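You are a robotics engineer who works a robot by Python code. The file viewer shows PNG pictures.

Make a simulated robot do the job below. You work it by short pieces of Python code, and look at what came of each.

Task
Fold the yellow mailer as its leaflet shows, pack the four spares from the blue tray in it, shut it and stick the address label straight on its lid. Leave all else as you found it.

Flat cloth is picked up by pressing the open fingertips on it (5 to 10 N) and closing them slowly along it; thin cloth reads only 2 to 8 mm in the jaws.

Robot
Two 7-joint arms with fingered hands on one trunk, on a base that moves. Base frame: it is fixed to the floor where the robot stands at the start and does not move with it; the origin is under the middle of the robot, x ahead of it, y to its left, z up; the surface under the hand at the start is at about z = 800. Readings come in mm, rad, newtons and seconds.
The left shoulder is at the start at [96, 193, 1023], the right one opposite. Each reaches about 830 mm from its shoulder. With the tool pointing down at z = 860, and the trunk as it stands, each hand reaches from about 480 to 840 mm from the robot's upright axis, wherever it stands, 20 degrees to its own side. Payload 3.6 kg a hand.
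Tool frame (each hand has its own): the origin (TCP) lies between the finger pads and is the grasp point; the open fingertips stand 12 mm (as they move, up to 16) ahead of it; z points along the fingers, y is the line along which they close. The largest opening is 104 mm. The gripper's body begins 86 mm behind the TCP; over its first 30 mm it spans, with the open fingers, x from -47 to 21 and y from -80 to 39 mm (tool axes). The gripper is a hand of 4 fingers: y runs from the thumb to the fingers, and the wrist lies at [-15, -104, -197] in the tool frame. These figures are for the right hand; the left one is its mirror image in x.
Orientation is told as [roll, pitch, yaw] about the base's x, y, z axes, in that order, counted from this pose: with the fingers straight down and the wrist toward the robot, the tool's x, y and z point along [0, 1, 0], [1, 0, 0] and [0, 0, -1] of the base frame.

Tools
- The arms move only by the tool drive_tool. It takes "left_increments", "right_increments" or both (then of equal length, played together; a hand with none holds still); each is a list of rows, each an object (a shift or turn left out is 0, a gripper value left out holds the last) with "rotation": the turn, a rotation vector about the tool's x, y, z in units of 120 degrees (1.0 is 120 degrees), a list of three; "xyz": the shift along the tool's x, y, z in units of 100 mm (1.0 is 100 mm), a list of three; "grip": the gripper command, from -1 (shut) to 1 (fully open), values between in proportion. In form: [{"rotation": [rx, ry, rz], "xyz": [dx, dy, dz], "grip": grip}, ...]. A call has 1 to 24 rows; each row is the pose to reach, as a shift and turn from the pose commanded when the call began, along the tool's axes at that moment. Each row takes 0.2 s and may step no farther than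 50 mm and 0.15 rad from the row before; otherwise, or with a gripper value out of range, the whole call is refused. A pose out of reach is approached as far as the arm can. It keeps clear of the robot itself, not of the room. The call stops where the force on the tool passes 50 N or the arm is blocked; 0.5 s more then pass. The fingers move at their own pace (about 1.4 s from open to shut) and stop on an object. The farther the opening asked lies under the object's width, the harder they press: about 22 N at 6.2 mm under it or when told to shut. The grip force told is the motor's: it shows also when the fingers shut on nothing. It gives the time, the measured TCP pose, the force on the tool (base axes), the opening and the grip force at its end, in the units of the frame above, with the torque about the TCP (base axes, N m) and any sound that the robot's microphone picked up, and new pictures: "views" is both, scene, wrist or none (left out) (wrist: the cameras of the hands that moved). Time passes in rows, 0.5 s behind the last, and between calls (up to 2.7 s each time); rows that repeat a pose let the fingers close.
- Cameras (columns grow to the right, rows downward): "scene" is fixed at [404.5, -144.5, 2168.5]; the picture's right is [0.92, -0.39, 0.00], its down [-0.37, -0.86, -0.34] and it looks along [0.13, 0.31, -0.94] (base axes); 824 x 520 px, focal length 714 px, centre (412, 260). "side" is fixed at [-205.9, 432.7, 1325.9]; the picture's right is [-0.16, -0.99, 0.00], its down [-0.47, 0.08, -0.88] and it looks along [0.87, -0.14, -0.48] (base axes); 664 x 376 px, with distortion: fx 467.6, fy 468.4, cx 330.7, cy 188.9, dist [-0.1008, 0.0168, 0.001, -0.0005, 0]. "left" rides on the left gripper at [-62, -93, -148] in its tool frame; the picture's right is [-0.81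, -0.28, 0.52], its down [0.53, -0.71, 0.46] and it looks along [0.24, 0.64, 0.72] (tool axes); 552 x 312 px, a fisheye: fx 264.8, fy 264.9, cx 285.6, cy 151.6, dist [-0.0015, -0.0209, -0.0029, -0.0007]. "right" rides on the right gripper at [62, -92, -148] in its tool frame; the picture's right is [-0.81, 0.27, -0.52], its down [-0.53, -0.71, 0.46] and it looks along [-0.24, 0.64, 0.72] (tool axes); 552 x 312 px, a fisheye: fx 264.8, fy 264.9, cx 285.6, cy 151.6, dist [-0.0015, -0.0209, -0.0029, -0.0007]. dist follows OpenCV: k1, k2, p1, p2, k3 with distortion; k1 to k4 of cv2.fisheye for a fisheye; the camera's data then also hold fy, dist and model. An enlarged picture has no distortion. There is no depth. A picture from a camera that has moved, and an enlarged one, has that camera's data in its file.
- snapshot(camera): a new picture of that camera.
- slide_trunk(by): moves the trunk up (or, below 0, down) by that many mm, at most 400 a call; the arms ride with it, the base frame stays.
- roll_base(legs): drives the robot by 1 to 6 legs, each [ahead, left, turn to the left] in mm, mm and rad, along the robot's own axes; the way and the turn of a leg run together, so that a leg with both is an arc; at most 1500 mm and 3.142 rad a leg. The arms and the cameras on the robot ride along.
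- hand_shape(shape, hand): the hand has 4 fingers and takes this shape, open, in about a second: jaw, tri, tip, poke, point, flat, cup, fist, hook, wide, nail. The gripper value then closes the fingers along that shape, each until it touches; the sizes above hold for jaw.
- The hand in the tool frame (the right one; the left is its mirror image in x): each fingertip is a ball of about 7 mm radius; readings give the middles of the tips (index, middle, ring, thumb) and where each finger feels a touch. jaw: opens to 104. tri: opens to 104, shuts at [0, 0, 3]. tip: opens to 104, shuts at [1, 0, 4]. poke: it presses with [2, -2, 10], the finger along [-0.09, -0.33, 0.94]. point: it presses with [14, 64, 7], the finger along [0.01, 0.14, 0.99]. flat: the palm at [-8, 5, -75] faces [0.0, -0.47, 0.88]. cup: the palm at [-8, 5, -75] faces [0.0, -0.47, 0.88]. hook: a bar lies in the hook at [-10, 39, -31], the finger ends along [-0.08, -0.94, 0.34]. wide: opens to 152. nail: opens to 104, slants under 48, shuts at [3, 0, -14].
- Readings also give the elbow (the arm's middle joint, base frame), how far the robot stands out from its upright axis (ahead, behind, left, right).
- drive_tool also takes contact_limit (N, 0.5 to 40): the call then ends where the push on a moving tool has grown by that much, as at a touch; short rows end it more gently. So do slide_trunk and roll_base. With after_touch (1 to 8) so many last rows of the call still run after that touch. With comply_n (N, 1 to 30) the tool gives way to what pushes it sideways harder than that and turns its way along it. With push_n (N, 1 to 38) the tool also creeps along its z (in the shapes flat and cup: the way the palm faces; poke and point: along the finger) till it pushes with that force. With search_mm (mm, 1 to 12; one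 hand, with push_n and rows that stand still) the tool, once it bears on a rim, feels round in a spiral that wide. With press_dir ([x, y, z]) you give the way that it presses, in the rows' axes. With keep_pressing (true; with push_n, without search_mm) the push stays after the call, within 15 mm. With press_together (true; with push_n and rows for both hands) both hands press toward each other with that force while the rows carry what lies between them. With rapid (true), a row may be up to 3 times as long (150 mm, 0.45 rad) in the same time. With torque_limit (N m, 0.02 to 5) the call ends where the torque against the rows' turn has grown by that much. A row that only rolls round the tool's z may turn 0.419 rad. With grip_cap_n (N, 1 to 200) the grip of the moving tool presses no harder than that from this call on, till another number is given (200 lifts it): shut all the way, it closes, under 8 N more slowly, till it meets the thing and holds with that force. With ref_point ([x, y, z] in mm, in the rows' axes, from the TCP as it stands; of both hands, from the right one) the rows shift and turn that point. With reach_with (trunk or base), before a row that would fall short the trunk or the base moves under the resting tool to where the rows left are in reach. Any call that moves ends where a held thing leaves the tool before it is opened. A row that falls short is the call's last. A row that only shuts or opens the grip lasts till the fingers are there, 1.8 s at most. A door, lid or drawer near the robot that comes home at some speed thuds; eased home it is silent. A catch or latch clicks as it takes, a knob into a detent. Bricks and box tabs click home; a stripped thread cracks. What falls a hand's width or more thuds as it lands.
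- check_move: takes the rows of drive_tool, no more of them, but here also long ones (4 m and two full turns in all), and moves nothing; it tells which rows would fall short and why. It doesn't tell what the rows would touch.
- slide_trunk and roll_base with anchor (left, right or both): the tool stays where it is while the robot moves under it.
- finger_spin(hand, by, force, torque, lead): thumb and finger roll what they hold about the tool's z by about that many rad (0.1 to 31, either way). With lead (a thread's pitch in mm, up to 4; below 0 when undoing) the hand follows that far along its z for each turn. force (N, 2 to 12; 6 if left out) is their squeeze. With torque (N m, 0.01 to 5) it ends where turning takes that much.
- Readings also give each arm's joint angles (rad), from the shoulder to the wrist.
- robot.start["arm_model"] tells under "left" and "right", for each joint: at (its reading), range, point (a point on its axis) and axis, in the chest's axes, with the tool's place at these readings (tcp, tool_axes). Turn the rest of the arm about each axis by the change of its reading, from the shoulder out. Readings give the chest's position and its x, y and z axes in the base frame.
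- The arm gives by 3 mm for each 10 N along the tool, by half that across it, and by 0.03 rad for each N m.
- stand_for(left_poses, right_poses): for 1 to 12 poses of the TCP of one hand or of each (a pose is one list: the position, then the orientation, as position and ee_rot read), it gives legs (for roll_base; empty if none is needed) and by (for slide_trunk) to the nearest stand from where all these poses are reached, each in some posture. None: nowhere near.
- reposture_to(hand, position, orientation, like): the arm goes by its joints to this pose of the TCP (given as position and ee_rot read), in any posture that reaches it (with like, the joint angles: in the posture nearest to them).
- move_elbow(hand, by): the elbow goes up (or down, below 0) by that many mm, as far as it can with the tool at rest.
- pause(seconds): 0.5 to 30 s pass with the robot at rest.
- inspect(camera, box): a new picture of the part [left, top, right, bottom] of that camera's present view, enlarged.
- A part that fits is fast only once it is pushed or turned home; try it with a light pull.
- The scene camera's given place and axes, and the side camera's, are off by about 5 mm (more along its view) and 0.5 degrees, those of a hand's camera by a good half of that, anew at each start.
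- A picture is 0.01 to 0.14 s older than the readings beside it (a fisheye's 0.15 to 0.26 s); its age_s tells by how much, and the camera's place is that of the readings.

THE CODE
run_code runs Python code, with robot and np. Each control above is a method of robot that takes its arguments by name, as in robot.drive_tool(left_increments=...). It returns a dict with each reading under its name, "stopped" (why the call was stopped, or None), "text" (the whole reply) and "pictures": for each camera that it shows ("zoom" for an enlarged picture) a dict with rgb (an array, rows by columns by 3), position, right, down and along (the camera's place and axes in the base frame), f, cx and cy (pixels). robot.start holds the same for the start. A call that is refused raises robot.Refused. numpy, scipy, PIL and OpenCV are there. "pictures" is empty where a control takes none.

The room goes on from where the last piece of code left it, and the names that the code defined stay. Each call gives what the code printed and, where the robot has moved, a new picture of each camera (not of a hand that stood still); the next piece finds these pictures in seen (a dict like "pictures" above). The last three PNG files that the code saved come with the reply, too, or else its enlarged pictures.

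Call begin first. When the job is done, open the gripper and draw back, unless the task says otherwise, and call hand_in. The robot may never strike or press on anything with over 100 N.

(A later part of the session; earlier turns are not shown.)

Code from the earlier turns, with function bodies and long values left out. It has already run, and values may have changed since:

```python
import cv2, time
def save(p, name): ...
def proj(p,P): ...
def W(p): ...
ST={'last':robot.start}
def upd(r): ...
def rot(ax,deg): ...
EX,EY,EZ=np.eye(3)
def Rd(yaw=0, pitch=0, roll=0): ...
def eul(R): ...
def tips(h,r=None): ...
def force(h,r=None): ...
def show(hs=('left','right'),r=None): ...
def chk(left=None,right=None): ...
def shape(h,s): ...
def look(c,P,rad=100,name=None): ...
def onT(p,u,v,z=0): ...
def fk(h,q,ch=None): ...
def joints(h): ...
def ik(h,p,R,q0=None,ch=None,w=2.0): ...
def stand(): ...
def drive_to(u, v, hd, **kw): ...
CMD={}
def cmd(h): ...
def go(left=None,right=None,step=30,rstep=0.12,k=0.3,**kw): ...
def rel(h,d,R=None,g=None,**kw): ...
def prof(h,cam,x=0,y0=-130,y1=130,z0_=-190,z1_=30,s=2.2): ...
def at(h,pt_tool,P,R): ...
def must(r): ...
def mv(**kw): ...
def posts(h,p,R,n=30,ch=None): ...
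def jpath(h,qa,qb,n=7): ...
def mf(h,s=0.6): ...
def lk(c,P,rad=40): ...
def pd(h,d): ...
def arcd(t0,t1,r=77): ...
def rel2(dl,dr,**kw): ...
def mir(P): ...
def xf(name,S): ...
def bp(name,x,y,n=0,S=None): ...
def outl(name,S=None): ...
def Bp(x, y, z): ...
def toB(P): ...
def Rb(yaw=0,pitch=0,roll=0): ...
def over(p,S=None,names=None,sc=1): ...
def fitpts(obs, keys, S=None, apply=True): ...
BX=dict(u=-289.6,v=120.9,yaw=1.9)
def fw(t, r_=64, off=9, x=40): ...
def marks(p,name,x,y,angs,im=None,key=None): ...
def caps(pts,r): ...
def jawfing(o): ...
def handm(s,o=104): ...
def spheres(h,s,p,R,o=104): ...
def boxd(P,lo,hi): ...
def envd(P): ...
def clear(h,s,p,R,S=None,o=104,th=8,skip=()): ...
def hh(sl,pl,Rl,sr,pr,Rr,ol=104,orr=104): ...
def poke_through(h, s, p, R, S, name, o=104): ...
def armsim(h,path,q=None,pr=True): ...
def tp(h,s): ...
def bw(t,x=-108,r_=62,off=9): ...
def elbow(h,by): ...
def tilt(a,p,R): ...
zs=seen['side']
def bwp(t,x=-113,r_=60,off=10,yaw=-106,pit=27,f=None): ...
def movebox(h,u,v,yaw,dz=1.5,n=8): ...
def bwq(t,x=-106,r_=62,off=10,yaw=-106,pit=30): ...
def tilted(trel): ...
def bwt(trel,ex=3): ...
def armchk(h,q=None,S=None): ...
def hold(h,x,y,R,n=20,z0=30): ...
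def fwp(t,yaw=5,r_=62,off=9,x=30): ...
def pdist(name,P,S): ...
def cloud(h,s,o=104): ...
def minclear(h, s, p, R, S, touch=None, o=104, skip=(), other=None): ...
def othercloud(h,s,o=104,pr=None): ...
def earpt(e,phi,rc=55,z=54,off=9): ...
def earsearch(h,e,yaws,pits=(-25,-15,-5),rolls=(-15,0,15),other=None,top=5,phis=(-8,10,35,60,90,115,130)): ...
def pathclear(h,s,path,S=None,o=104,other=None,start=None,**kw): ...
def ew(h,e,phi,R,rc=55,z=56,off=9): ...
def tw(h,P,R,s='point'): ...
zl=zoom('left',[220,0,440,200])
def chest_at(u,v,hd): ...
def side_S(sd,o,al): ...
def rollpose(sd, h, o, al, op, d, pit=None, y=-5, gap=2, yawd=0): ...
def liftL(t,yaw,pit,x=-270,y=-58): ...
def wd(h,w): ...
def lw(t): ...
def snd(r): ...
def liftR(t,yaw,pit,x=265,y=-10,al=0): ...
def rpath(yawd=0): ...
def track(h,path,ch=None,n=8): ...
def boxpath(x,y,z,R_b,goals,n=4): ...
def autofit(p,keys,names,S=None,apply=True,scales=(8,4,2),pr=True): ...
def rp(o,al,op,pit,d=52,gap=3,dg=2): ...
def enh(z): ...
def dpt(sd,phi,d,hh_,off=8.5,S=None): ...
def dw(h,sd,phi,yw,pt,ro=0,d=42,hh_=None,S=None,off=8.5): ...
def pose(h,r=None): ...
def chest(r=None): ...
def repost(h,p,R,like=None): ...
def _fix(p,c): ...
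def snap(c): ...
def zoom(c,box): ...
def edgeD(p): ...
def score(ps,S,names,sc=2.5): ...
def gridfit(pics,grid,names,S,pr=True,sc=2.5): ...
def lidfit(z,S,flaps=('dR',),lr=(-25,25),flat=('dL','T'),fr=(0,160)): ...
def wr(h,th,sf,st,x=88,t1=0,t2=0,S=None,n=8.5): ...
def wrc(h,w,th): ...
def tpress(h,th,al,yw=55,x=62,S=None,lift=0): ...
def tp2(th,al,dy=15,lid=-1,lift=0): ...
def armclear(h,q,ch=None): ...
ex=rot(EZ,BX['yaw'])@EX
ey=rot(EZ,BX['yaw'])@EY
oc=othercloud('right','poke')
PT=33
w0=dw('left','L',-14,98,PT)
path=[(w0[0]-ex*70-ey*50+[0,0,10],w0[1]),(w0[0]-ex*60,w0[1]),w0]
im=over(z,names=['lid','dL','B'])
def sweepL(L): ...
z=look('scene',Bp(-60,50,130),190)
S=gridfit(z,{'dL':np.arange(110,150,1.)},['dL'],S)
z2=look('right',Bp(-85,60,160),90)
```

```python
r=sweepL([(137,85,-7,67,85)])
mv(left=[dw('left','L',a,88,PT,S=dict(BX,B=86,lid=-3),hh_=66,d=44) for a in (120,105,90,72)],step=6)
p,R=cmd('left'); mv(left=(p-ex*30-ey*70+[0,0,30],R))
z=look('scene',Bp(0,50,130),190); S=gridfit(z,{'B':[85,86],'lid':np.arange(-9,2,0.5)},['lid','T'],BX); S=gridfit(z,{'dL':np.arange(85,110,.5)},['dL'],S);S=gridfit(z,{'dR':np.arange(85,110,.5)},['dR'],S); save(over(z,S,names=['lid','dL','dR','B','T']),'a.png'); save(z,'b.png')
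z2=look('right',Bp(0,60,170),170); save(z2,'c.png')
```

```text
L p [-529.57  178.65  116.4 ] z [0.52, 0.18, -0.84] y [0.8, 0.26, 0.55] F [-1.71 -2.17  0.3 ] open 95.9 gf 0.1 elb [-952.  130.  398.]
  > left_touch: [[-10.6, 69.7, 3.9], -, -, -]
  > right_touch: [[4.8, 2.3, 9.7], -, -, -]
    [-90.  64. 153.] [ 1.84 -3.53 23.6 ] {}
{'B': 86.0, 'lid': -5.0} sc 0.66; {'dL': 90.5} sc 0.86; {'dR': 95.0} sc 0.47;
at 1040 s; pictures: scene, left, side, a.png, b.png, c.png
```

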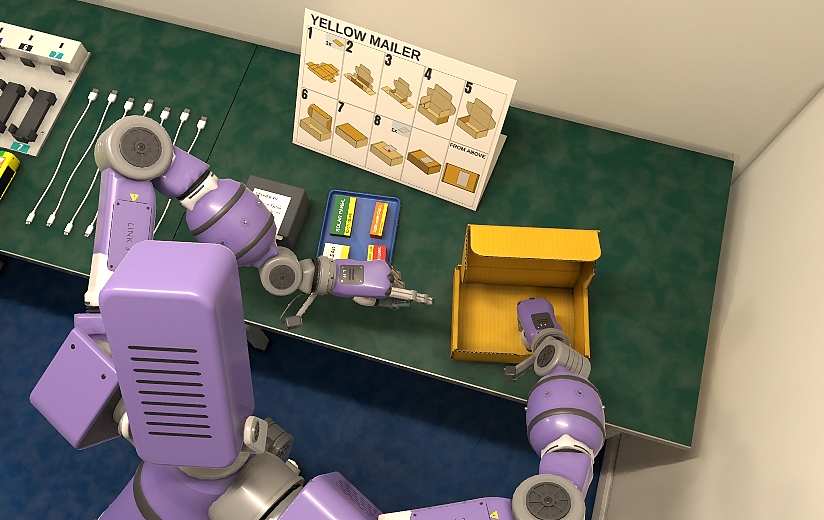

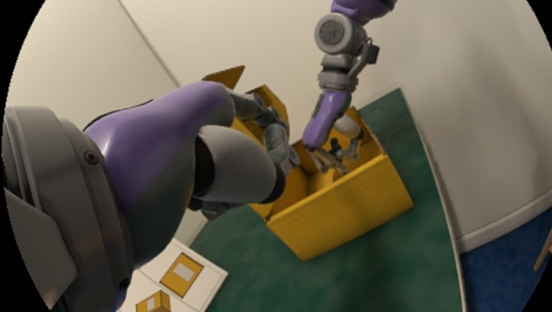

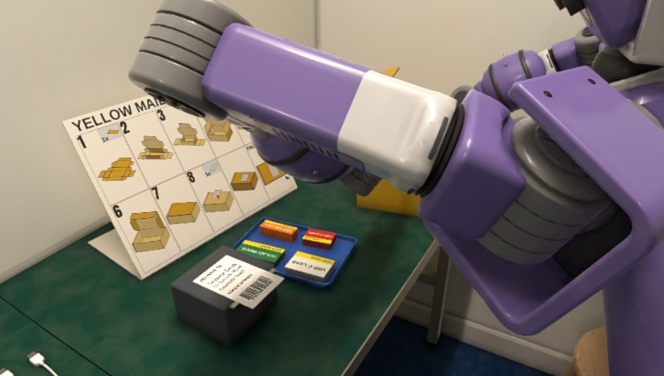

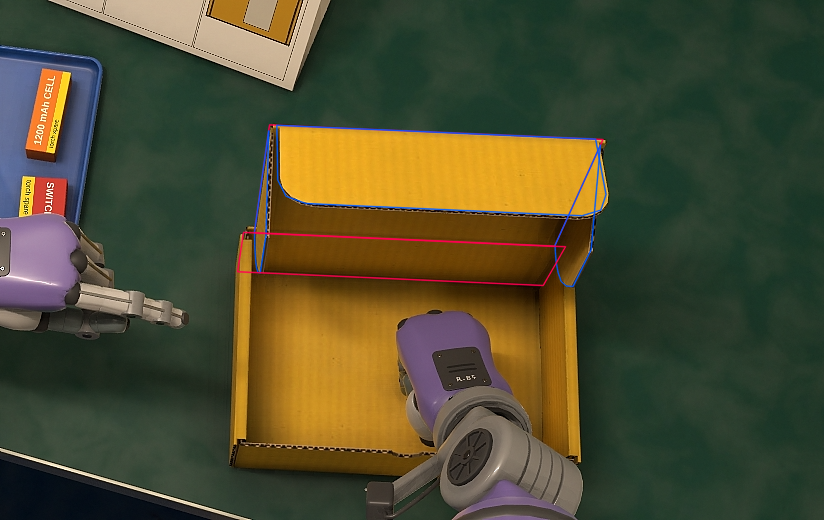

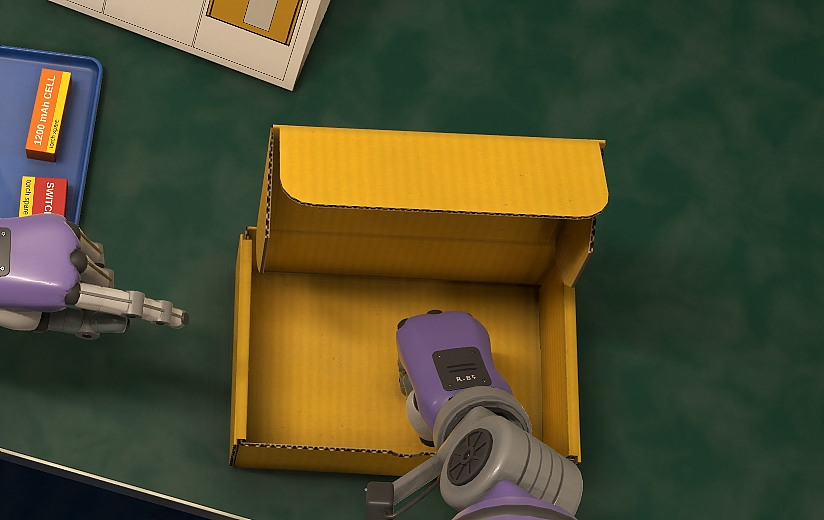

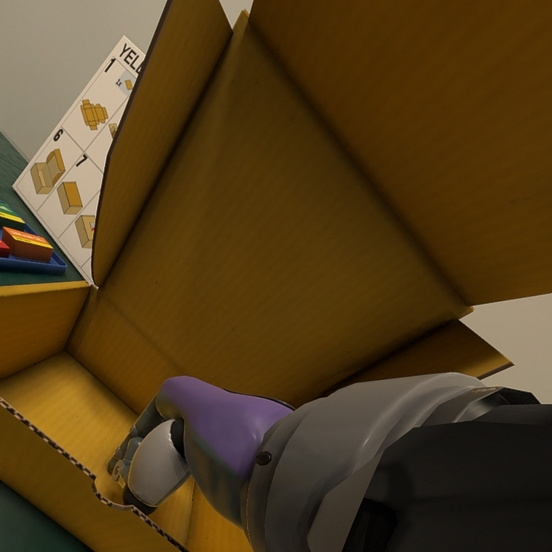

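```python
def flapobs(z,pts): return [(z,)+p for p in pts]
S=fitpts(flapobs(z,[('lid',-113.3,313,273.5,126),('lid',113.3,313,606,141),('dL',-182,281.5,268,204),('dL',-182,226,261,272),('dR',182,281.5,593,252),('dR',182,226,570,288),('base',-123,-79,232,466),('oR',203.3,-80.7,579,461)]),['u','v','yaw','lid','dL','dR'],S=dict(BX,B=85.5,lid=-4,dL=90),apply=False)
BX.update({k:S[k] for k in ('u','v','yaw','B','lid','dL')})
ex=rot(EZ,BX['yaw'])@EX; ey=rot(EZ,BX['yaw'])@EY
mv(left=dw('left','L',70,88,PT,hh_=66,d=44))
r=sweepL([(90,85.5,-4,66,88),(105,85.5,-4,66,87),(120,85.5,-5.5,66,86),(132,85,-6.5,67,85),(141.5,85,-7.5,67,84)])
mv(left=[dw('left','L',a,88,PT,S=dict(BX,B=86,lid=-4),hh_=66,d=44) for a in (125,110,92,75)],step=6)
z=look('scene',Bp(0,50,130),190); S=gridfit(z,{'B':[85,86],'lid':np.arange(-9,2,0.5)},['lid','T'],BX); S=gridfit(z,{'dL':np.arange(85,110,.5)},['dL'],S); save(over(z,S,names=['lid','dL','dR','B','T']),'a.png'); save(z,'b.png')
```

```text
{'u': -370.3, 'v': 139.3, 'yaw': 12.1, 'lid': -5.9, 'dL': 88.6, 'dR': 97.3} res mm [ 1.6 -6.3  2.  -2.1 -0.8 15.4 -0.2 -4.4 -1.2 -3.5  2.1 -1.8 -1.4 -1.4 -2.2  3.9]
L p [-556.92  164.73  115.2 ] z [0.53, 0.13, -0.84] y [0.81, 0.2, 0.55] F [0.25 0.33 0.6 ] open 95.9 gf 0.0 elb [-993.  129.  386.]
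  > right_touch: [[4.4, 4.4, 10.6], -, -, -]
    [-123.   52.  150.] [ 1.1  -7.36 23.  ] {}
L p [-545.83  166.16  115.1 ] z [0.53, 0.14, -0.84] y [0.81, 0.21, 0.55] F [-0.67  0.35  0.  ] open 95.9 gf 0.1 elb [-982.  129.  392.]
  > left_touch: [[-9.7, 69.0, 5.9], -, -, -]
  > right_touch: [[5.2, 3.9, 10.8], -, -, -]
    [-113.   51.  149.] [ 1.85 -6.23 23.7 ] {}
L p [-537.4   171.49  115.6 ] z [0.52, 0.15, -0.84] y [0.81, 0.23, 0.55] F [-2.01 -1.64  0.2 ] open 0.1 gf 0.0 elb [-966.  127.  393.]
  > left_touch: [[-11.0, 69.1, 4.2], -, -, -]
  > right_touch: [[5.0, 3.7, 10.9], -, -, -]
    [-103.   56.  149.] [ 0.8  -5.41 23.1 ] {}
L p [-531.33  176.7   116.  ] z [0.52, 0.15, -0.84] y [0.8, 0.25, 0.54] F [-2.15 -0.85 -0.3 ] open 96.0 gf 0.1 elb [-959.  128.  394.]
  > left_touch: [[-9.7, 68.3, 6.4], -, -, -]
  > right_touch: [[5.1, 4.1, 10.4], -, -, -]
    [-98.  60. 149.] [ 2.13 -4.2  25.2 ] {}
L p [-524.32  183.45  118.2 ] z [0.52, 0.17, -0.84] y [0.79, 0.26, 0.55] F [-2.47 -2.66 -0.7 ] open 96.0 gf 0.1 elb [-951.  130.  396.]
  > left_touch: [[-11.2, 68.0, 5.1], -, -, -]
  > right_touch: [[5.1, 4.0, 10.6], -, -, -]
    [-88.  67. 152.] [ 3.13 -4.16 24.2 ] {}
{'B': 85.0, 'lid': -3.5} sc 0.62; {'dL': 96.0} sc 0.69;
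at 1051 s; pictures: scene, right, left, side, a.png, b.png
```

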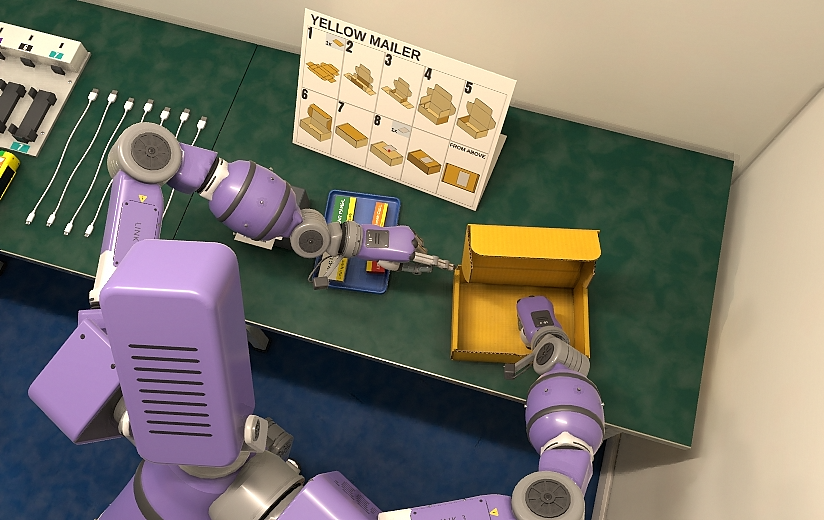

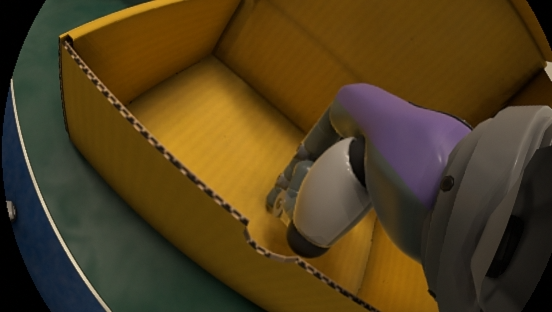

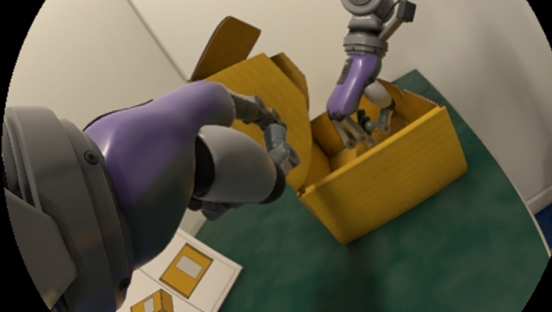

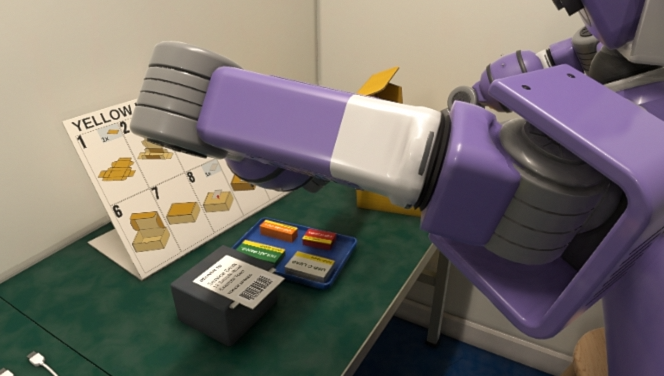

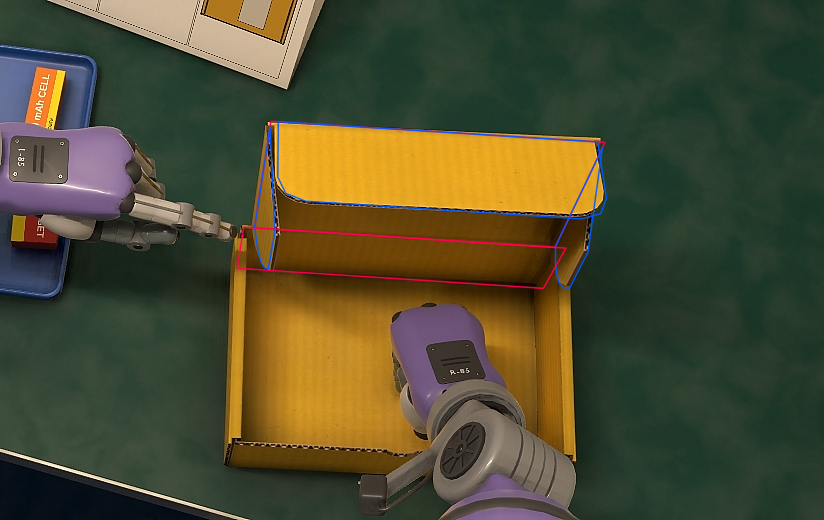

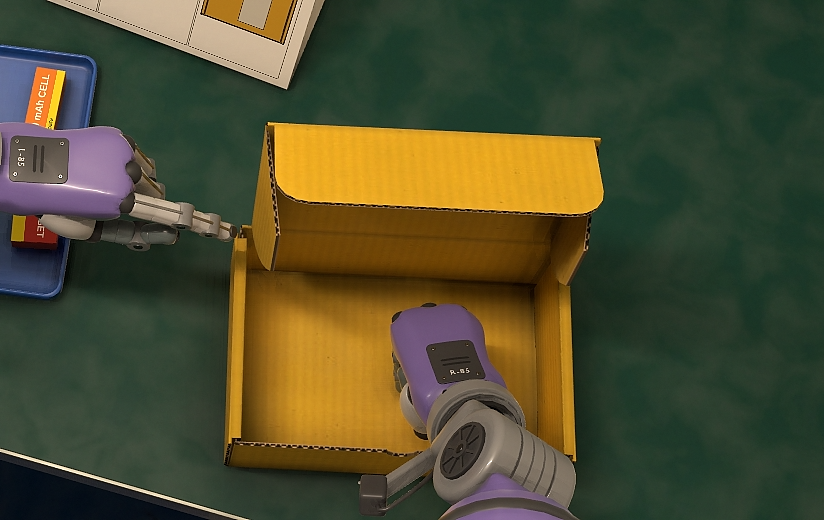

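```python
BX.update(u=-371.3,v=139.4,yaw=13.3)
S=fitpts(flapobs(z,[('lid',-113.3,313,269,124),('lid',113.3,313,601,139),('dL',-182,281.5,277,233),('dL',-182,226,271,269),('dR',182,281.5,587,249),('dR',182,226,565,285),('base',-123,-79,227,464),('oR',203.3,-80.7,574,459)]),['u','v','yaw','lid','dL','dR'],S=dict(BX,B=85.5,lid=-4,dL=96),apply=False)
BX.update({k:S[k] for k in ('u','v','yaw','B','lid','dL')}); ex=rot(EZ,BX['yaw'])@EX; ey=rot(EZ,BX['yaw'])@EY
p,R=cmd('left'); mv(left=[(p-ex*40-ey*50+[0,0,30],R),(np.array([-690,30,160.]),Rd(-45,15))]); shape('left','jaw'); CMD['left']=None; armchk('left')
zs=look('scene',[-720,222,15],135); save(zs,'a.png')
zl=look('left',[-720,222,15],130); save(zl,'b.png')
zd=look('side',[-720,222,15],100); save(zd,'c.png')
```

```text
{'u': -370.5, 'v': 141.3, 'yaw': 13.1, 'lid': -3.5, 'dL': 98.1, 'dR': 97.4} res mm [-0.7 -0.5  0.8 -0.1  0.2  0.6 -0.1  0.6 -1.3 -0.1  1.4 -0.5  0.1 -0.4 -0.4  0.4]
STOPPED: out of reach
L p [-620.54   87.68  147.4 ] z [0.45, 0.17, -0.88] y [0.81, 0.34, 0.48] F [ 0.02 -0.5   0.1 ] open 0.0 gf 0.0 elb [-1011.   101.   459.]
R p [-355.65  135.97   10.6 ] z [-0.03, 0.06, -1.0] y [-0.39, 0.92, 0.07] F [ 0.53  3.78 23.2 ] open 0.0 gf 0.1 elb [-296. -211.  355.]
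  > left hand out of reach, approached as far as the arm can: row 5 (row 5: joint 3, 5 at its end (1 is at the shoulder); short by 10.0 mm and 0.052 rad)
  > right_touch: [[5.1, -0.1, 9.8], -, -, -]
Traceback (most recent call last):
  File "code191", line 4, in <module>
    p,R=cmd('left'); mv(left=[(p-ex*40-ey*50+[0,0,30],R),(np.array([-690,30,160.]),Rd(-45,15))]); shape('left','jaw'); CMD['left']=None; armchk('left')
                     ~~^^^^^^^^^^^^^^^^^^^^^^^^^^^^^^^^^^^^^^^^^^^^^^^^^^^^^^^^^^^^^^^^^^^^^^^^^
  File "code20", line 6, in mv
    def mv(**kw): return must(go(**kw))
                         ~~~~^^^^^^^^^^
  File "code20", line 4, in must
    if r['stopped']: show(r=r); raise SystemExit('halt: '+str(r['stopped']))
                                ^^^^^^^^^^^^^^^^^^^^^^^^^^^^^^^^^^^^^^^^^^^^
SystemExit: halt: out of reach
at 1052 s; pictures: scene, left, side
```

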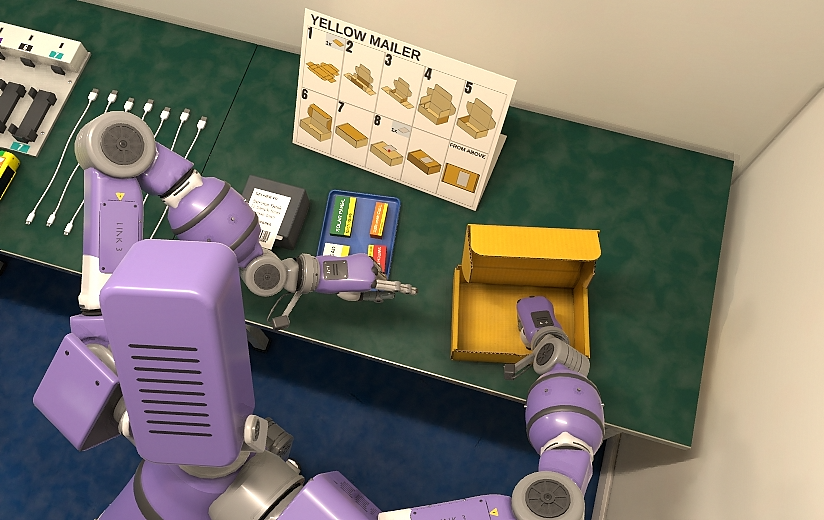

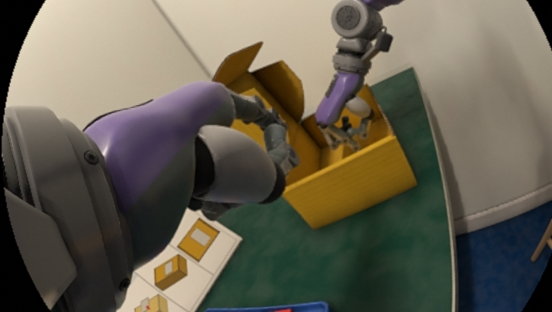

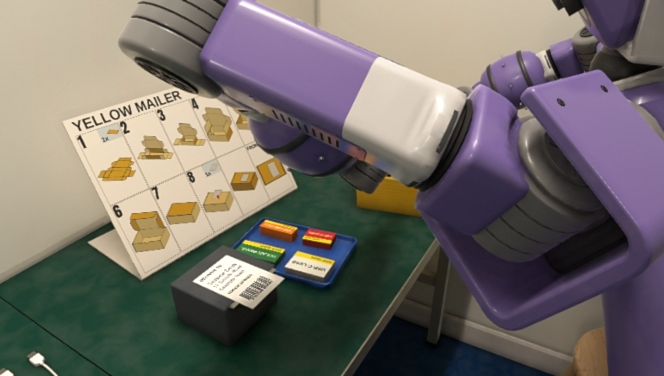

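```python
CMD.clear()
r=rel('right',[0,0,15],step=8); p,R=pose('right'); mv(right=[(p+[0,-8,100],R),(p+[25,-120,140],R)]); armchk('right')
armchk('left'); 
P=np.array([-800,20,200.]); R=Rd(-30,15); qs=posts('left',P,R,16)
```

```text
arm right [-0.25  1.92  0.58  1.89  2.09 -0.66 -0.54] elb [-273. -369.  413.] {}
  arm left [ 2.67  0.72 -2.56  2.45  2.86  0.73 -0.98] elb [-1009.   102.   456.] {}
at 1055 s; pictures: scene, right, side
```

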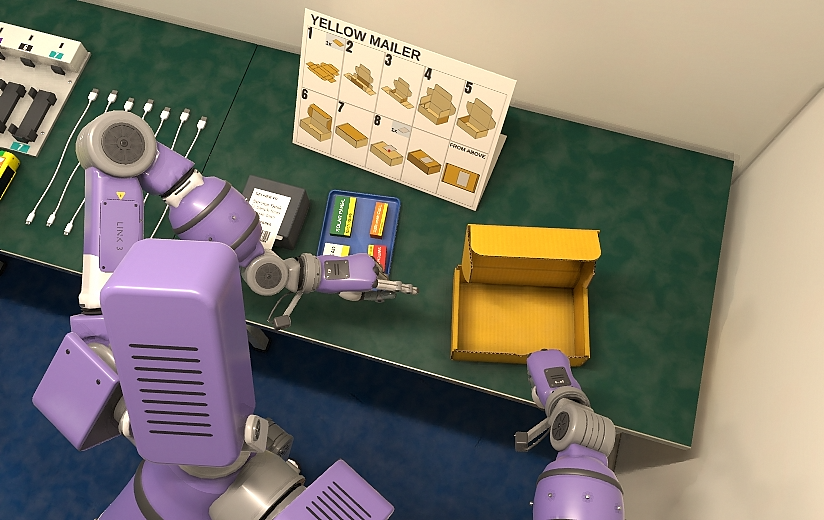

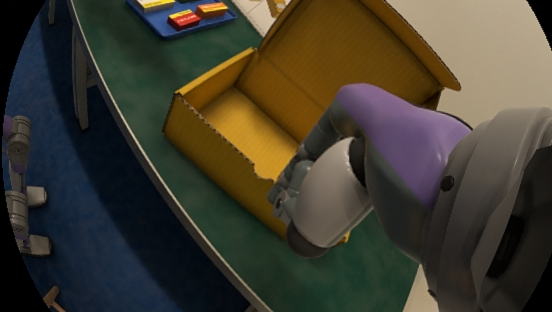

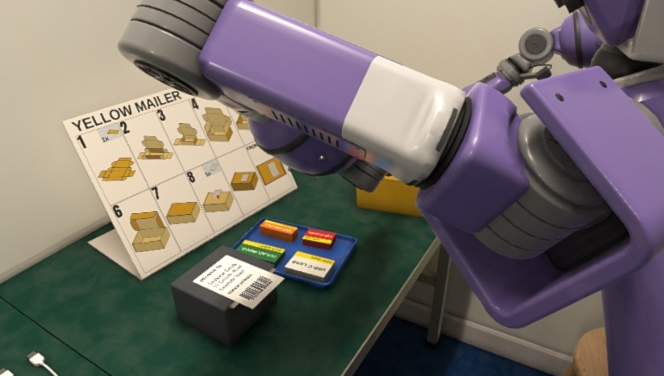

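```python
elbow('left',-110); CMD['left']=None
path=[(np.array([-640,160,200.]),Rd(-60,20)),(np.array([-800,230,200.]),Rd(-25,10))]
armsim('left',path); print(chk(left=path))
```

```text
arm left [ 2.67  0.72 -2.56  2.45  2.86  0.73 -0.98] elb [-1009.   102.   456.] {}
   e48 [ 2.77  0.89 -2.54  2.22  2.83  0.32 -0.91] m0.03 elb [-1062.    81.   455.] {}
   e113 [ 2.57  1.44 -2.54  2.48  2.83  0.97 -1.27] m0.03 elb [-1179.     7.   347.] {}
left hand would fall short: row 1, 2 (row 1: joint 3, 5 at its end (1 is at the shoulder); short by 89.0 mm and 0.209 rad; another posture of the arm reaches the last pose; with reach_with the robot looks for a place from which the rows are in reach)
left fingertips at the last pose, as now bent (base frame): [[516.0, 469.0, 1012.0], [435.0, 455.0, 1056.0], [425.0, 467.0, 1060.0], [484.0, 449.0, 1033.0]]
at 1056 s; pictures: scene, side
```

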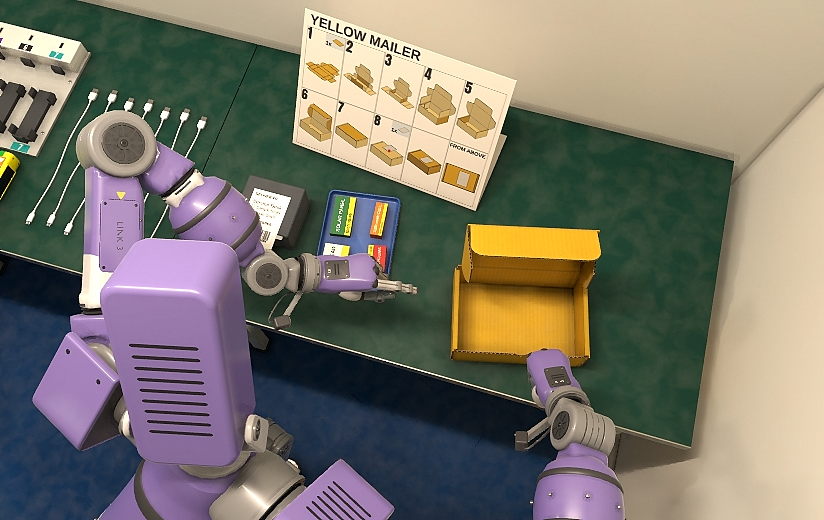

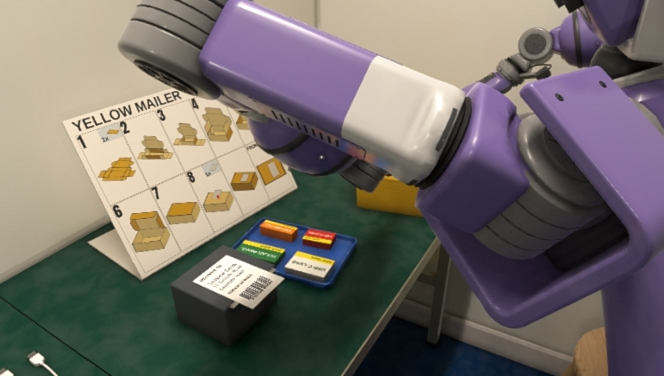

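```python
r=upd(robot.roll_base(legs=[[-190.,0.,0.]])); CMD.clear(); snd(r); show(); print(stand())
zs=look('scene',[-720,222,15],135); save(zs,'a.png')
zd=look('side',[-720,222,15],100); save(zd,'c.png')
(u0,v0),h0=stand()
P=np.array([-880,10,220.]); R=Rd(-20,10); print(wd('left',(P,R))); qs=posts('left',P,R,16)
```

```text
L p [-698.85  -87.81  146.  ] z [0.45, 0.16, -0.88] y [0.81, 0.34, 0.48] F [ 0.08 -0.58  0.2 ] open 0.0 gf 0.1 elb [-1092.   -72.   455.]
R p [-406.31 -171.04  142.8 ] z [-0.02, 0.03, -1.0] y [-0.4, 0.91, 0.03] F [-0.04 -1.06 -0.1 ] open 0.0 gf 0.1 elb [-359. -544.  414.]
(array([-868.19, -500.45]), np.float64(-25.074194998626027))
254
   [ 1.52  1.19 -0.7   2.47  0.92 -1.63  1.13] marg 0.05 elb [-1210.  -121.   290.]
   [ 0.19  2.14  0.39  2.47  1.   -0.97  1.59] marg 0.05 elb [-1205.  -169.   502.]
   [-0.45  1.86  1.15  2.47 -2.14  1.31 -1.79] marg 0.05 elb [-1229.  -139.   398.]
   [ 0.16  2.11  0.42  2.47 -2.14  1.   -1.57] marg 0.05 elb [-1209.  -166.   493.]
   [ 2.3   1.31 -1.57  2.47 -2.16  1.4  -1.85] marg 0.05 elb [-1228.  -132.   366.]
   [ 1.63  1.23 -0.83  2.47 -2.21  1.59 -1.98] marg 0.05 elb [-1216.  -122.   305.]
at 1058 s; pictures: scene, right, left, side, a.png, c.png
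```

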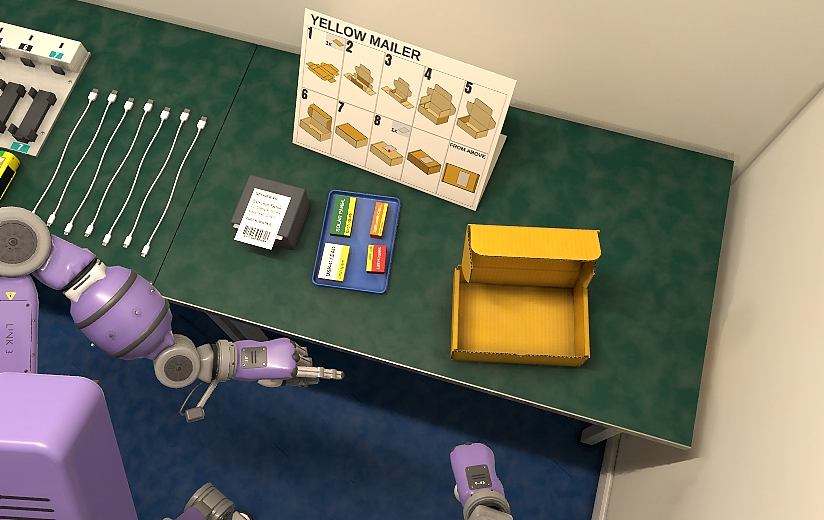

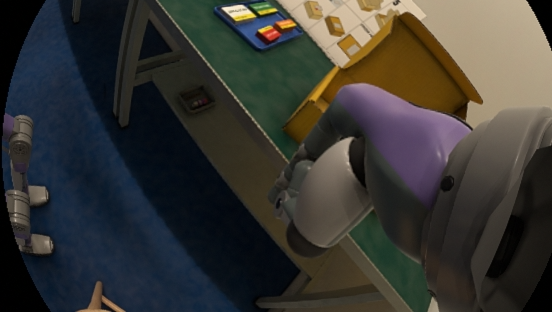

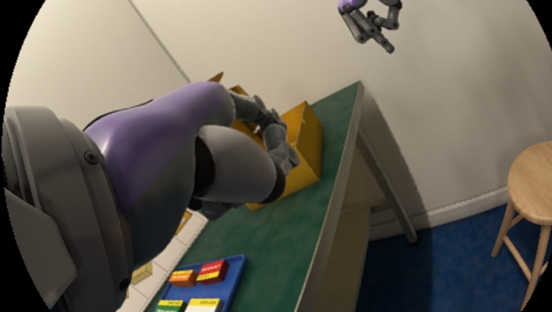

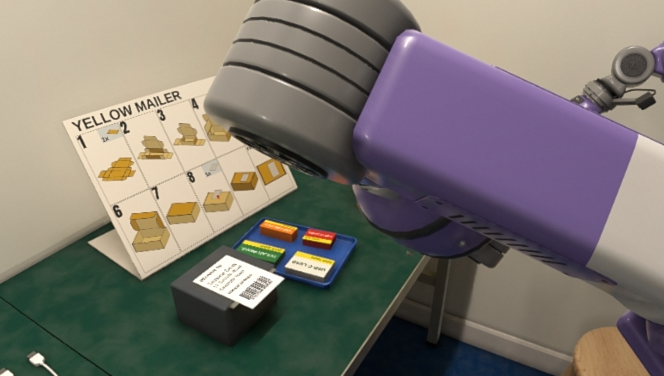

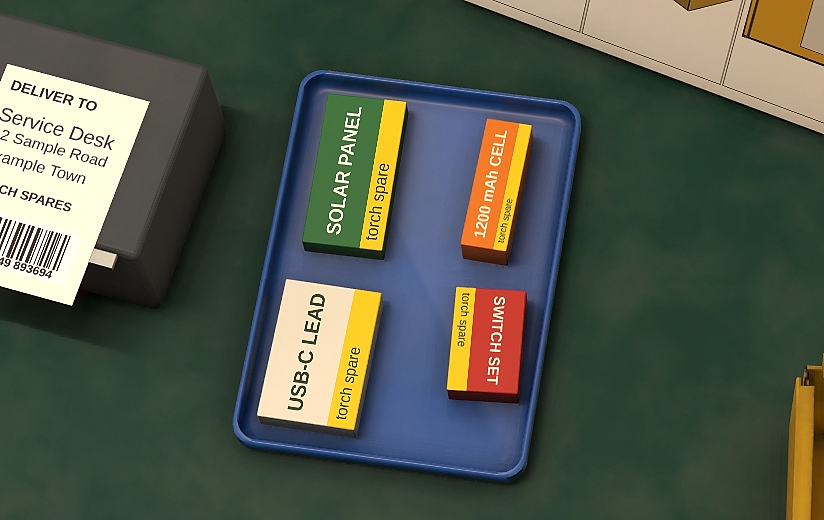

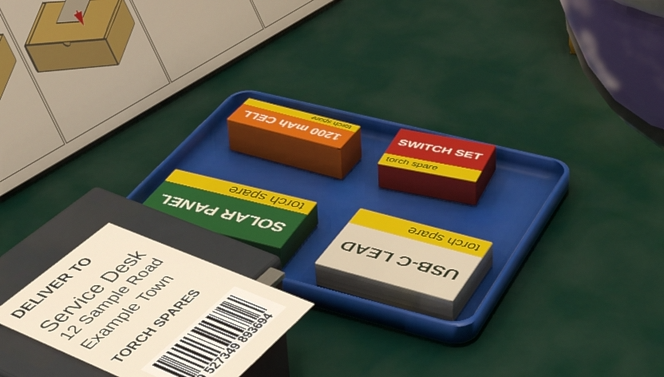

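```python
def hgt(p,top_,bot,z0=3):
    B=onT(p,*bot,z0); hs=np.arange(5,50,0.2); e=[np.linalg.norm(proj(p,W(B+[0,0,h]))[0]-top_) for h in hs]; return hs[np.argmin(e)],B.round(0)
H={'orange':hgt(zd,(342,148),(342,179)),'red':hgt(zd,(475,177),(475,207)),'white':hgt(zd,(454,300),(454,322)),'white2':hgt(zd,(315,264),(316,286)),'green':hgt(zd,(317,203),(317,226))}
print(H)
TOP={'green':[(327,95),(406,101),(383,250),(303,242)],'orange':[(487,118),(532,124),(508,251),(461,245)],'white':[(286,279),(382,291),(354,430),(257,416)],'red':[(455,287),(526,289),(520,393),(447,390)]}
SP={}
for k,c in TOP.items():
    h=H[k][0]; C=np.array([onT(zs,*q,3+h) for q in c]); a=(C[0]-C[3]+C[1]-C[2])/2; b=(C[1]-C[0]+C[2]-C[3])/2
    SP[k]=dict(c=C.mean(0)[:2],L=np.linalg.norm(a),Wd=np.linalg.norm(b),h=h,yaw=np.degrees(np.arctan2(-a[0],a[1])))
    print(k,{x:np.round(y,1) for x,y in SP[k].items()})
print([onT(zs,*q,14).round(0) for q in ((302,68),(583,102),(526,483),(231,440))])
```

```text
{'orange': (np.float64(20.400000000000013), array([-698.,  234.,    3.])), 'red': (np.float64(19.400000000000013), array([-683.,  158.,    3.])), 'white': (np.float64(13.600000000000009), array([-770.,  119.,    3.])), 'white2': (np.float64(13.800000000000008), array([-781.,  193.,    3.])), 'green': (np.float64(14.800000000000008), array([-740.,  221.,    3.]))}
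green {'c': array([-764.7,  260.1]), 'L': np.float64(84.6), 'Wd': np.float64(41.8), 'h': np.float64(14.8), 'yaw': np.float64(9.6)}
orange {'c': array([-690.3,  271.5]), 'L': np.float64(72.6), 'Wd': np.float64(24.2), 'h': np.float64(20.4), 'yaw': np.float64(6.6)}
white {'c': array([-751. ,  159.3]), 'L': np.float64(75.8), 'Wd': np.float64(50.0), 'h': np.float64(13.6), 'yaw': np.float64(7.1)}
red {'c': array([-670.3,  188.2]), 'L': np.float64(56.2), 'Wd': np.float64(36.7), 'h': np.float64(19.4), 'yaw': np.float64(13.4)}
[array([-811.,  311.,   14.]), array([-662.,  333.,   14.]), array([-630.,  123.,   14.]), array([-780.,  103.,   14.])]
at 1058 s; pictures: none, as the robot has not moved
```

```python
P=np.array([-860,40,200.]); R=Rd(-25,10); print(wd('left',(P,R)))
q,e=ik('left',P,R,[1.5,0.9,-0.9,2.2,0.9,-1.5,1.1]); print(q,e,fk('left',q)[2][3])
r=repost('left',P,R,like=q); show('left'); armchk('left')
pp=[(np.r_[SP[k]['c'],z],Rd(SP[k]['yaw'])) for k,z in (('white',14),('green',14),('green',120),('orange',14),('red',14),('red',120))]+[(Bp(-80,-5,115),Rb()),(Bp(-80,-5,14),Rb()),(Bp(60,-5,14),Rb())]
for st in [(-790,-300,-20),(-790,-290,-10),(-800,-290,0),(-830,-260,-15),(-850,-240,-25)]:
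    ch=chest_at(*st); b=track('right',pp,ch,n=4)
    print(st,None if b is None else (round(b[1],2),round(b[2],1),b[3][0].round(1),b[3][-1].round(1),b[4][0].round(0)))
```

```text
288
[ 1.54  1.16 -0.81  2.34  0.87 -1.47  1.02] 0.00915881544179177 [-1203.63  -116.18   284.98]
L p [-859.95   39.79  199.1 ] z [0.08, 0.16, -0.98] y [0.42, 0.89, 0.18] F [-0.03 -0.28 -0.1 ] open 0.0 gf 0.0 elb [-1210.  -114.   278.]
  arm left [ 1.49  1.15 -0.76  2.34  0.86 -1.48  1.  ] elb [-1201.  -116.   280.] {}
(-790, -300, -20) (np.float64(0.34), np.float64(0.0), array([ 2.2,  0.1, -2.1,  1.9,  0.7, -1. ,  1.7]), array([ 1.9,  1.1, -1.7,  1.5,  1.7, -0.6, -0.2]), array([-480.,    0.,  358.]))
(-790, -290, -10) (np.float64(0.31), np.float64(0.0), array([ 2.2,  0.2, -2.2,  2. ,  0.7, -1.1,  1.9]), array([ 2. ,  1.4, -1.9,  1.6,  1.7, -0.5, -0.2]), array([-481.,   45.,  369.]))
(-800, -290, 0) (np.float64(0.24), np.float64(0.0), array([ 2.2,  0.5, -2.2,  2.2,  0.6, -1.2,  1.9]), array([ 2.2,  1.6, -2.1,  1.7,  1.7, -0.5, -0.3]), array([-473.,   70.,  356.]))
(-830, -260, -15) (np.float64(0.33), np.float64(0.0), array([ 2.2,  0.3, -2.1,  2.1,  0.6, -1.1,  1.8]), array([ 1.9,  1.3, -1.8,  1.5,  1.8, -0.6, -0.5]), array([-472.,   38.,  354.]))
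(-850, -240, -25) (np.float64(0.4), np.float64(0.0), array([ 2.2,  0.2, -2.1,  2.1,  0.6, -1.1,  1.7]), array([ 1.9,  1.1, -1.7,  1.4,  1.9, -0.7, -0.5]), array([-474.,   11.,  351.]))
at 1061 s; pictures: scene, left, side
```

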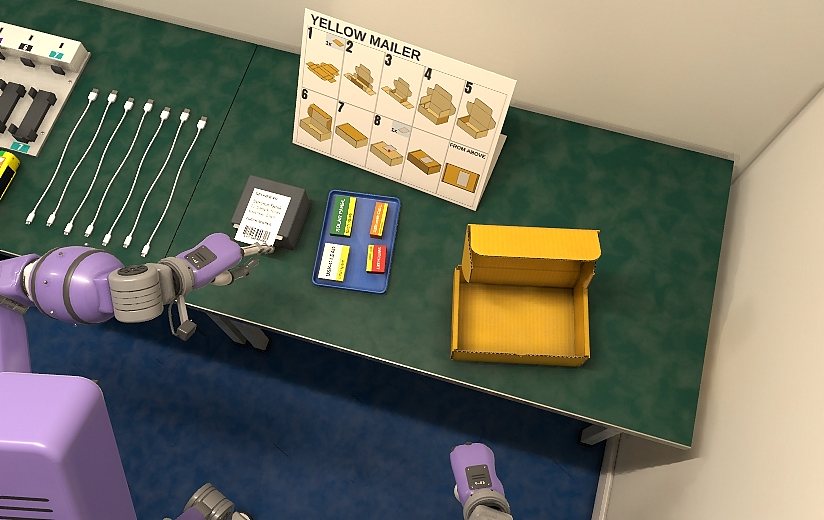

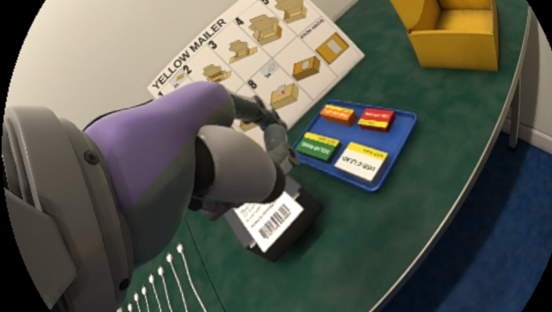

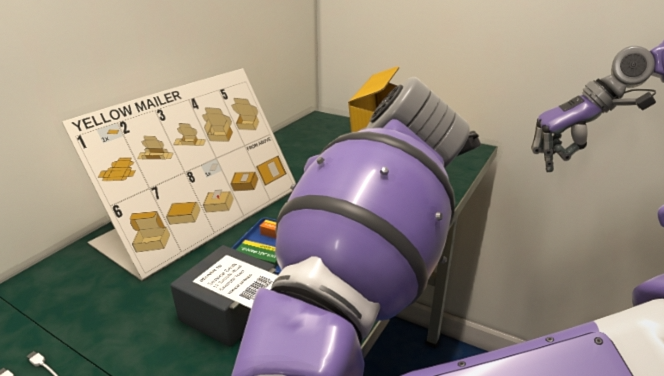

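```python
LZ2=look('left',[-900,175,75],85); save(LZ2,'a.png')
path=[(np.array([-1000,70,210.]),Rd(-8,10)),(np.array([-1110,60,210.]),Rd(5,10))]; armsim('left',path); mv(left=path); shape('left','jaw'); CMD['left']=None; armchk('left')
P=np.array([-560,-170,170.]); R=Rd(15,3); print(wd('right',(P,R))); qs=posts('right',P,R,14)
```

```text
e0 [ 0.72  1.13  0.21  2.32  0.83 -1.64  0.79] m0.19 elb [-1243.  -184.   227.] {}
   e0 [ 0.45  0.94  0.7   2.31  0.75 -1.78  0.58] m0.21 elb [-1242.  -231.   177.] {}
  arm left [ 1.39  2.   -0.89  2.3   1.02 -0.98  1.21] elb [-1302.  -294.   428.] {}
279
   [-0.48  2.    1.    2.37 -1.85  0.78 -2.48] marg 0.14 elb [-352. -510.  412.]
   [ 0.04  2.4   0.32  2.37 -2.02  0.28 -2.11] marg 0.14 elb [-415. -482.  539.]
   [ 1.54  1.11 -0.87  2.37 -1.92  1.25 -2.66] marg 0.14 elb [-352. -500.  277.]
   [-0.4   2.02  0.91  2.37  1.29 -0.74  0.68] marg 0.14 elb [-355. -509.  424.]
   [ 1.22  0.88 -0.46  2.37  1.15 -1.53  0.37] marg 0.14 elb [-382. -476.  201.]
   [ 2.3   1.2  -1.73  2.37 -1.87  0.93 -2.54] marg 0.14 elb [-345. -510.  368.]
   [ 0.07  2.47  0.27  2.37  1.   -0.21  1.18] marg 0.10 elb [-429. -475.  554.]
at 1064 s; pictures: scene, left, side, a.png
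```

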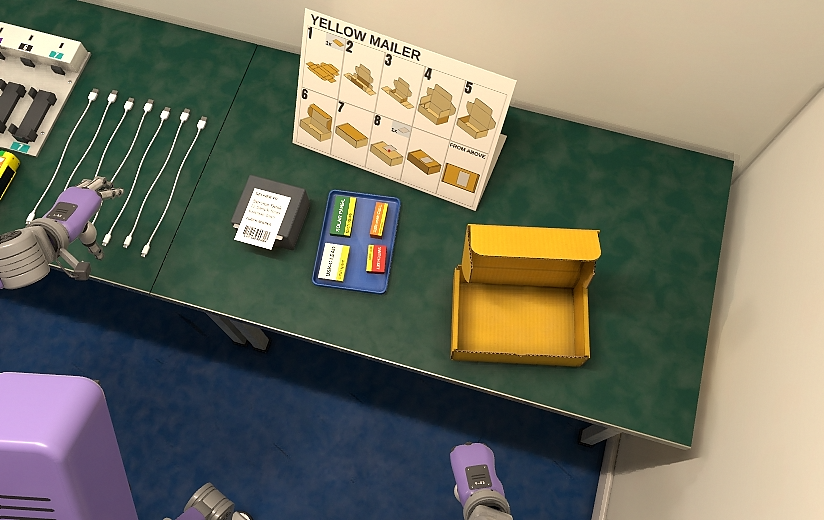

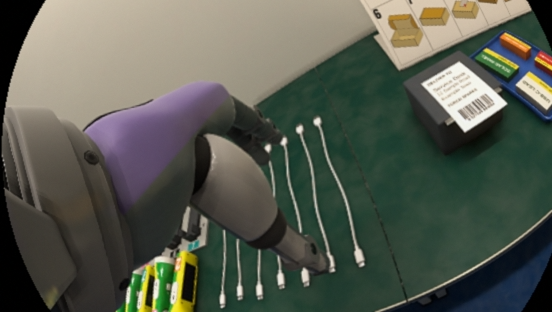

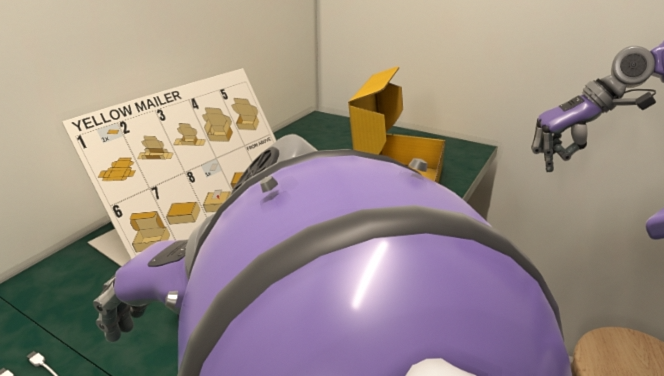

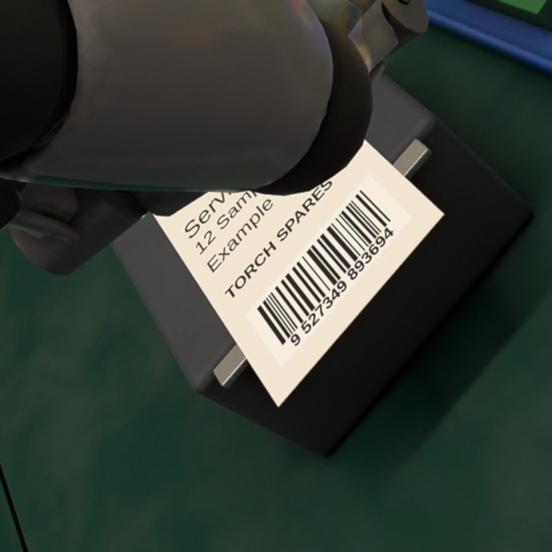

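```python
LZ3=look('left',[-900,175,75],85); save(LZ3,'a.png')
elbow('left',-150); CMD['left']=None
P=np.array([-520,-150,190.]); R=Rd(15,3); q,e=ik('right',P,R,[1.9,1.1,-1.4,2.2,1.2,-1.0,0.6]); print(q,e,fk('right',q)[2][3])
r=repost('right',P,R,like=q); show('right'); armchk('right')
shape('right','tri')
ch=chest_at(-845,-262,-20); 
for h in ('left','right'):
    p,R_,pts=fk(h,joints(h),ch); print(h,p.round(0),pts[3].round(0),minclear(h,'jaw',p,R_,BX),armclear(h,joints(h),ch))
```

```text
arm left [ 2.9   1.92 -2.04  2.3   0.93 -1.45  0.87] elb [-1301.  -269.   275.] {}
[ 1.99  1.21 -1.32  2.22  1.41 -1.05  0.36] 0.015369855838255082 [-345.61 -511.65  337.96]
R p [-520.06 -150.39  190.2 ] z [-0.01, 0.05, -1.0] y [-0.26, 0.96, 0.05] F [0.22 0.05 0.  ] open 0.0 gf 0.0 elb [-349. -511.  336.]
  arm right [ 2.01  1.21 -1.32  2.22  1.42 -1.06  0.35] elb [-345. -513.  336.] {}
left [-1136.   273.   210.] [-1296.   -70.   273.] (173.1, 'index', 'leaflet') {}
right [-528.  116.  191.] [-322. -228.  336.] (17.0, 'ring', 'T') {}
at 1072 s; pictures: scene, right, side, a.png
```

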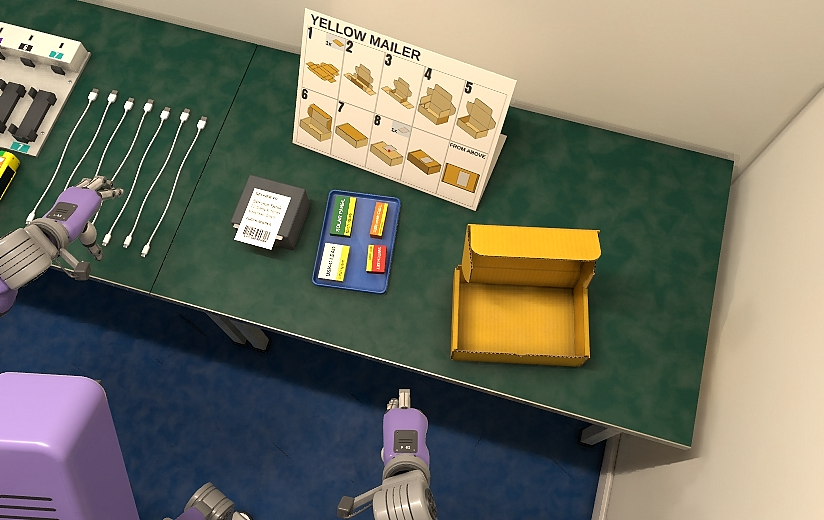

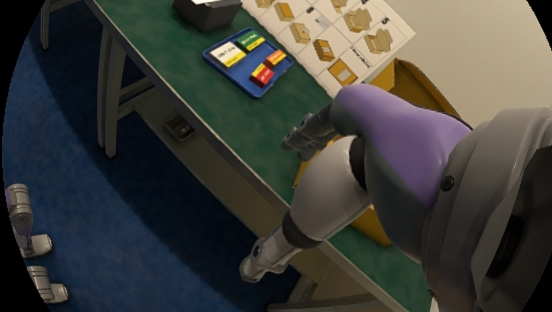

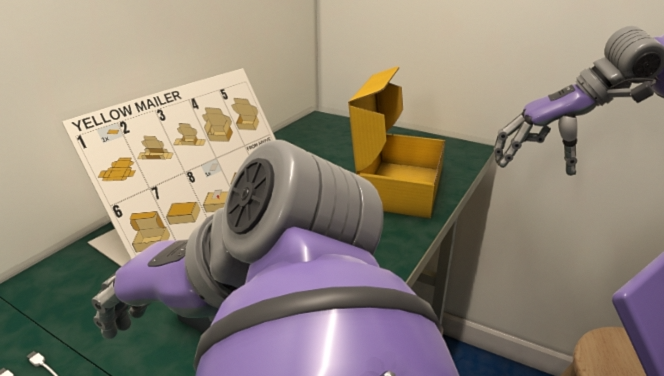

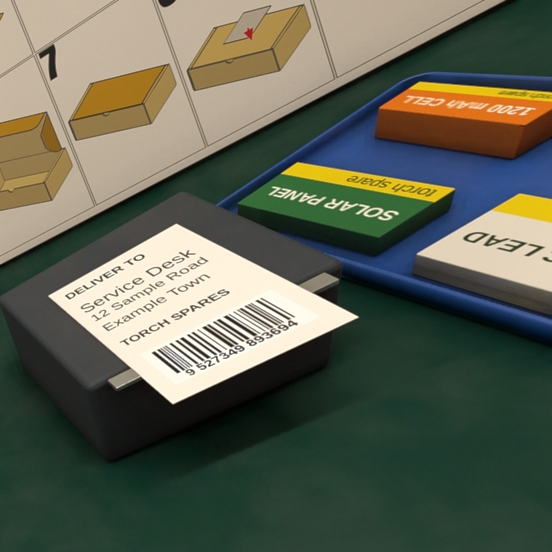

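```python
mv(right=(np.array([-625,-130,170.]),Rd(10,3))); armchk('right')
r=drive_to(-845,-262,-20); CMD.clear(); snd(r); show(); print(stand())
def tipcheck(h,rad=80,name='a.png'):
    z=look('scene',pose(h)[0],rad); im=z['rgb'].copy()
    for q in proj(z,W(tips(h))): cv2.circle(im,(int(round(q[0])),int(round(q[1]))),int(7*z['f']/np.linalg.norm(W(pose(h)[0])-z['position'])),(255,0,0),1)
    save(im,name); return z
z=tipcheck('right',110)
```

```text
arm right [ 1.98  0.9  -1.35  2.35  1.07 -1.25  0.9 ] elb [-362. -418.  321.] {}
L p [-1135.39   274.66   210.5 ] z [-0.03, 0.17, -0.98] y [-0.17, 0.97, 0.17] F [ 0.09  0.2  -0.3 ] open 99.0 gf 0.0 elb [-1301.   -68.   272.]
R p [-632.37  130.82  171.  ] z [-0.02, 0.06, -1.0] y [-0.26, 0.96, 0.06] F [0.04 0.42 0.  ] open 98.2 gf 0.0 elb [-352. -130.  319.]
(array([-846.16, -262.6 ]), np.float64(-19.9748706219617))
at 1076 s; pictures: scene, right, left, side, a.png
```

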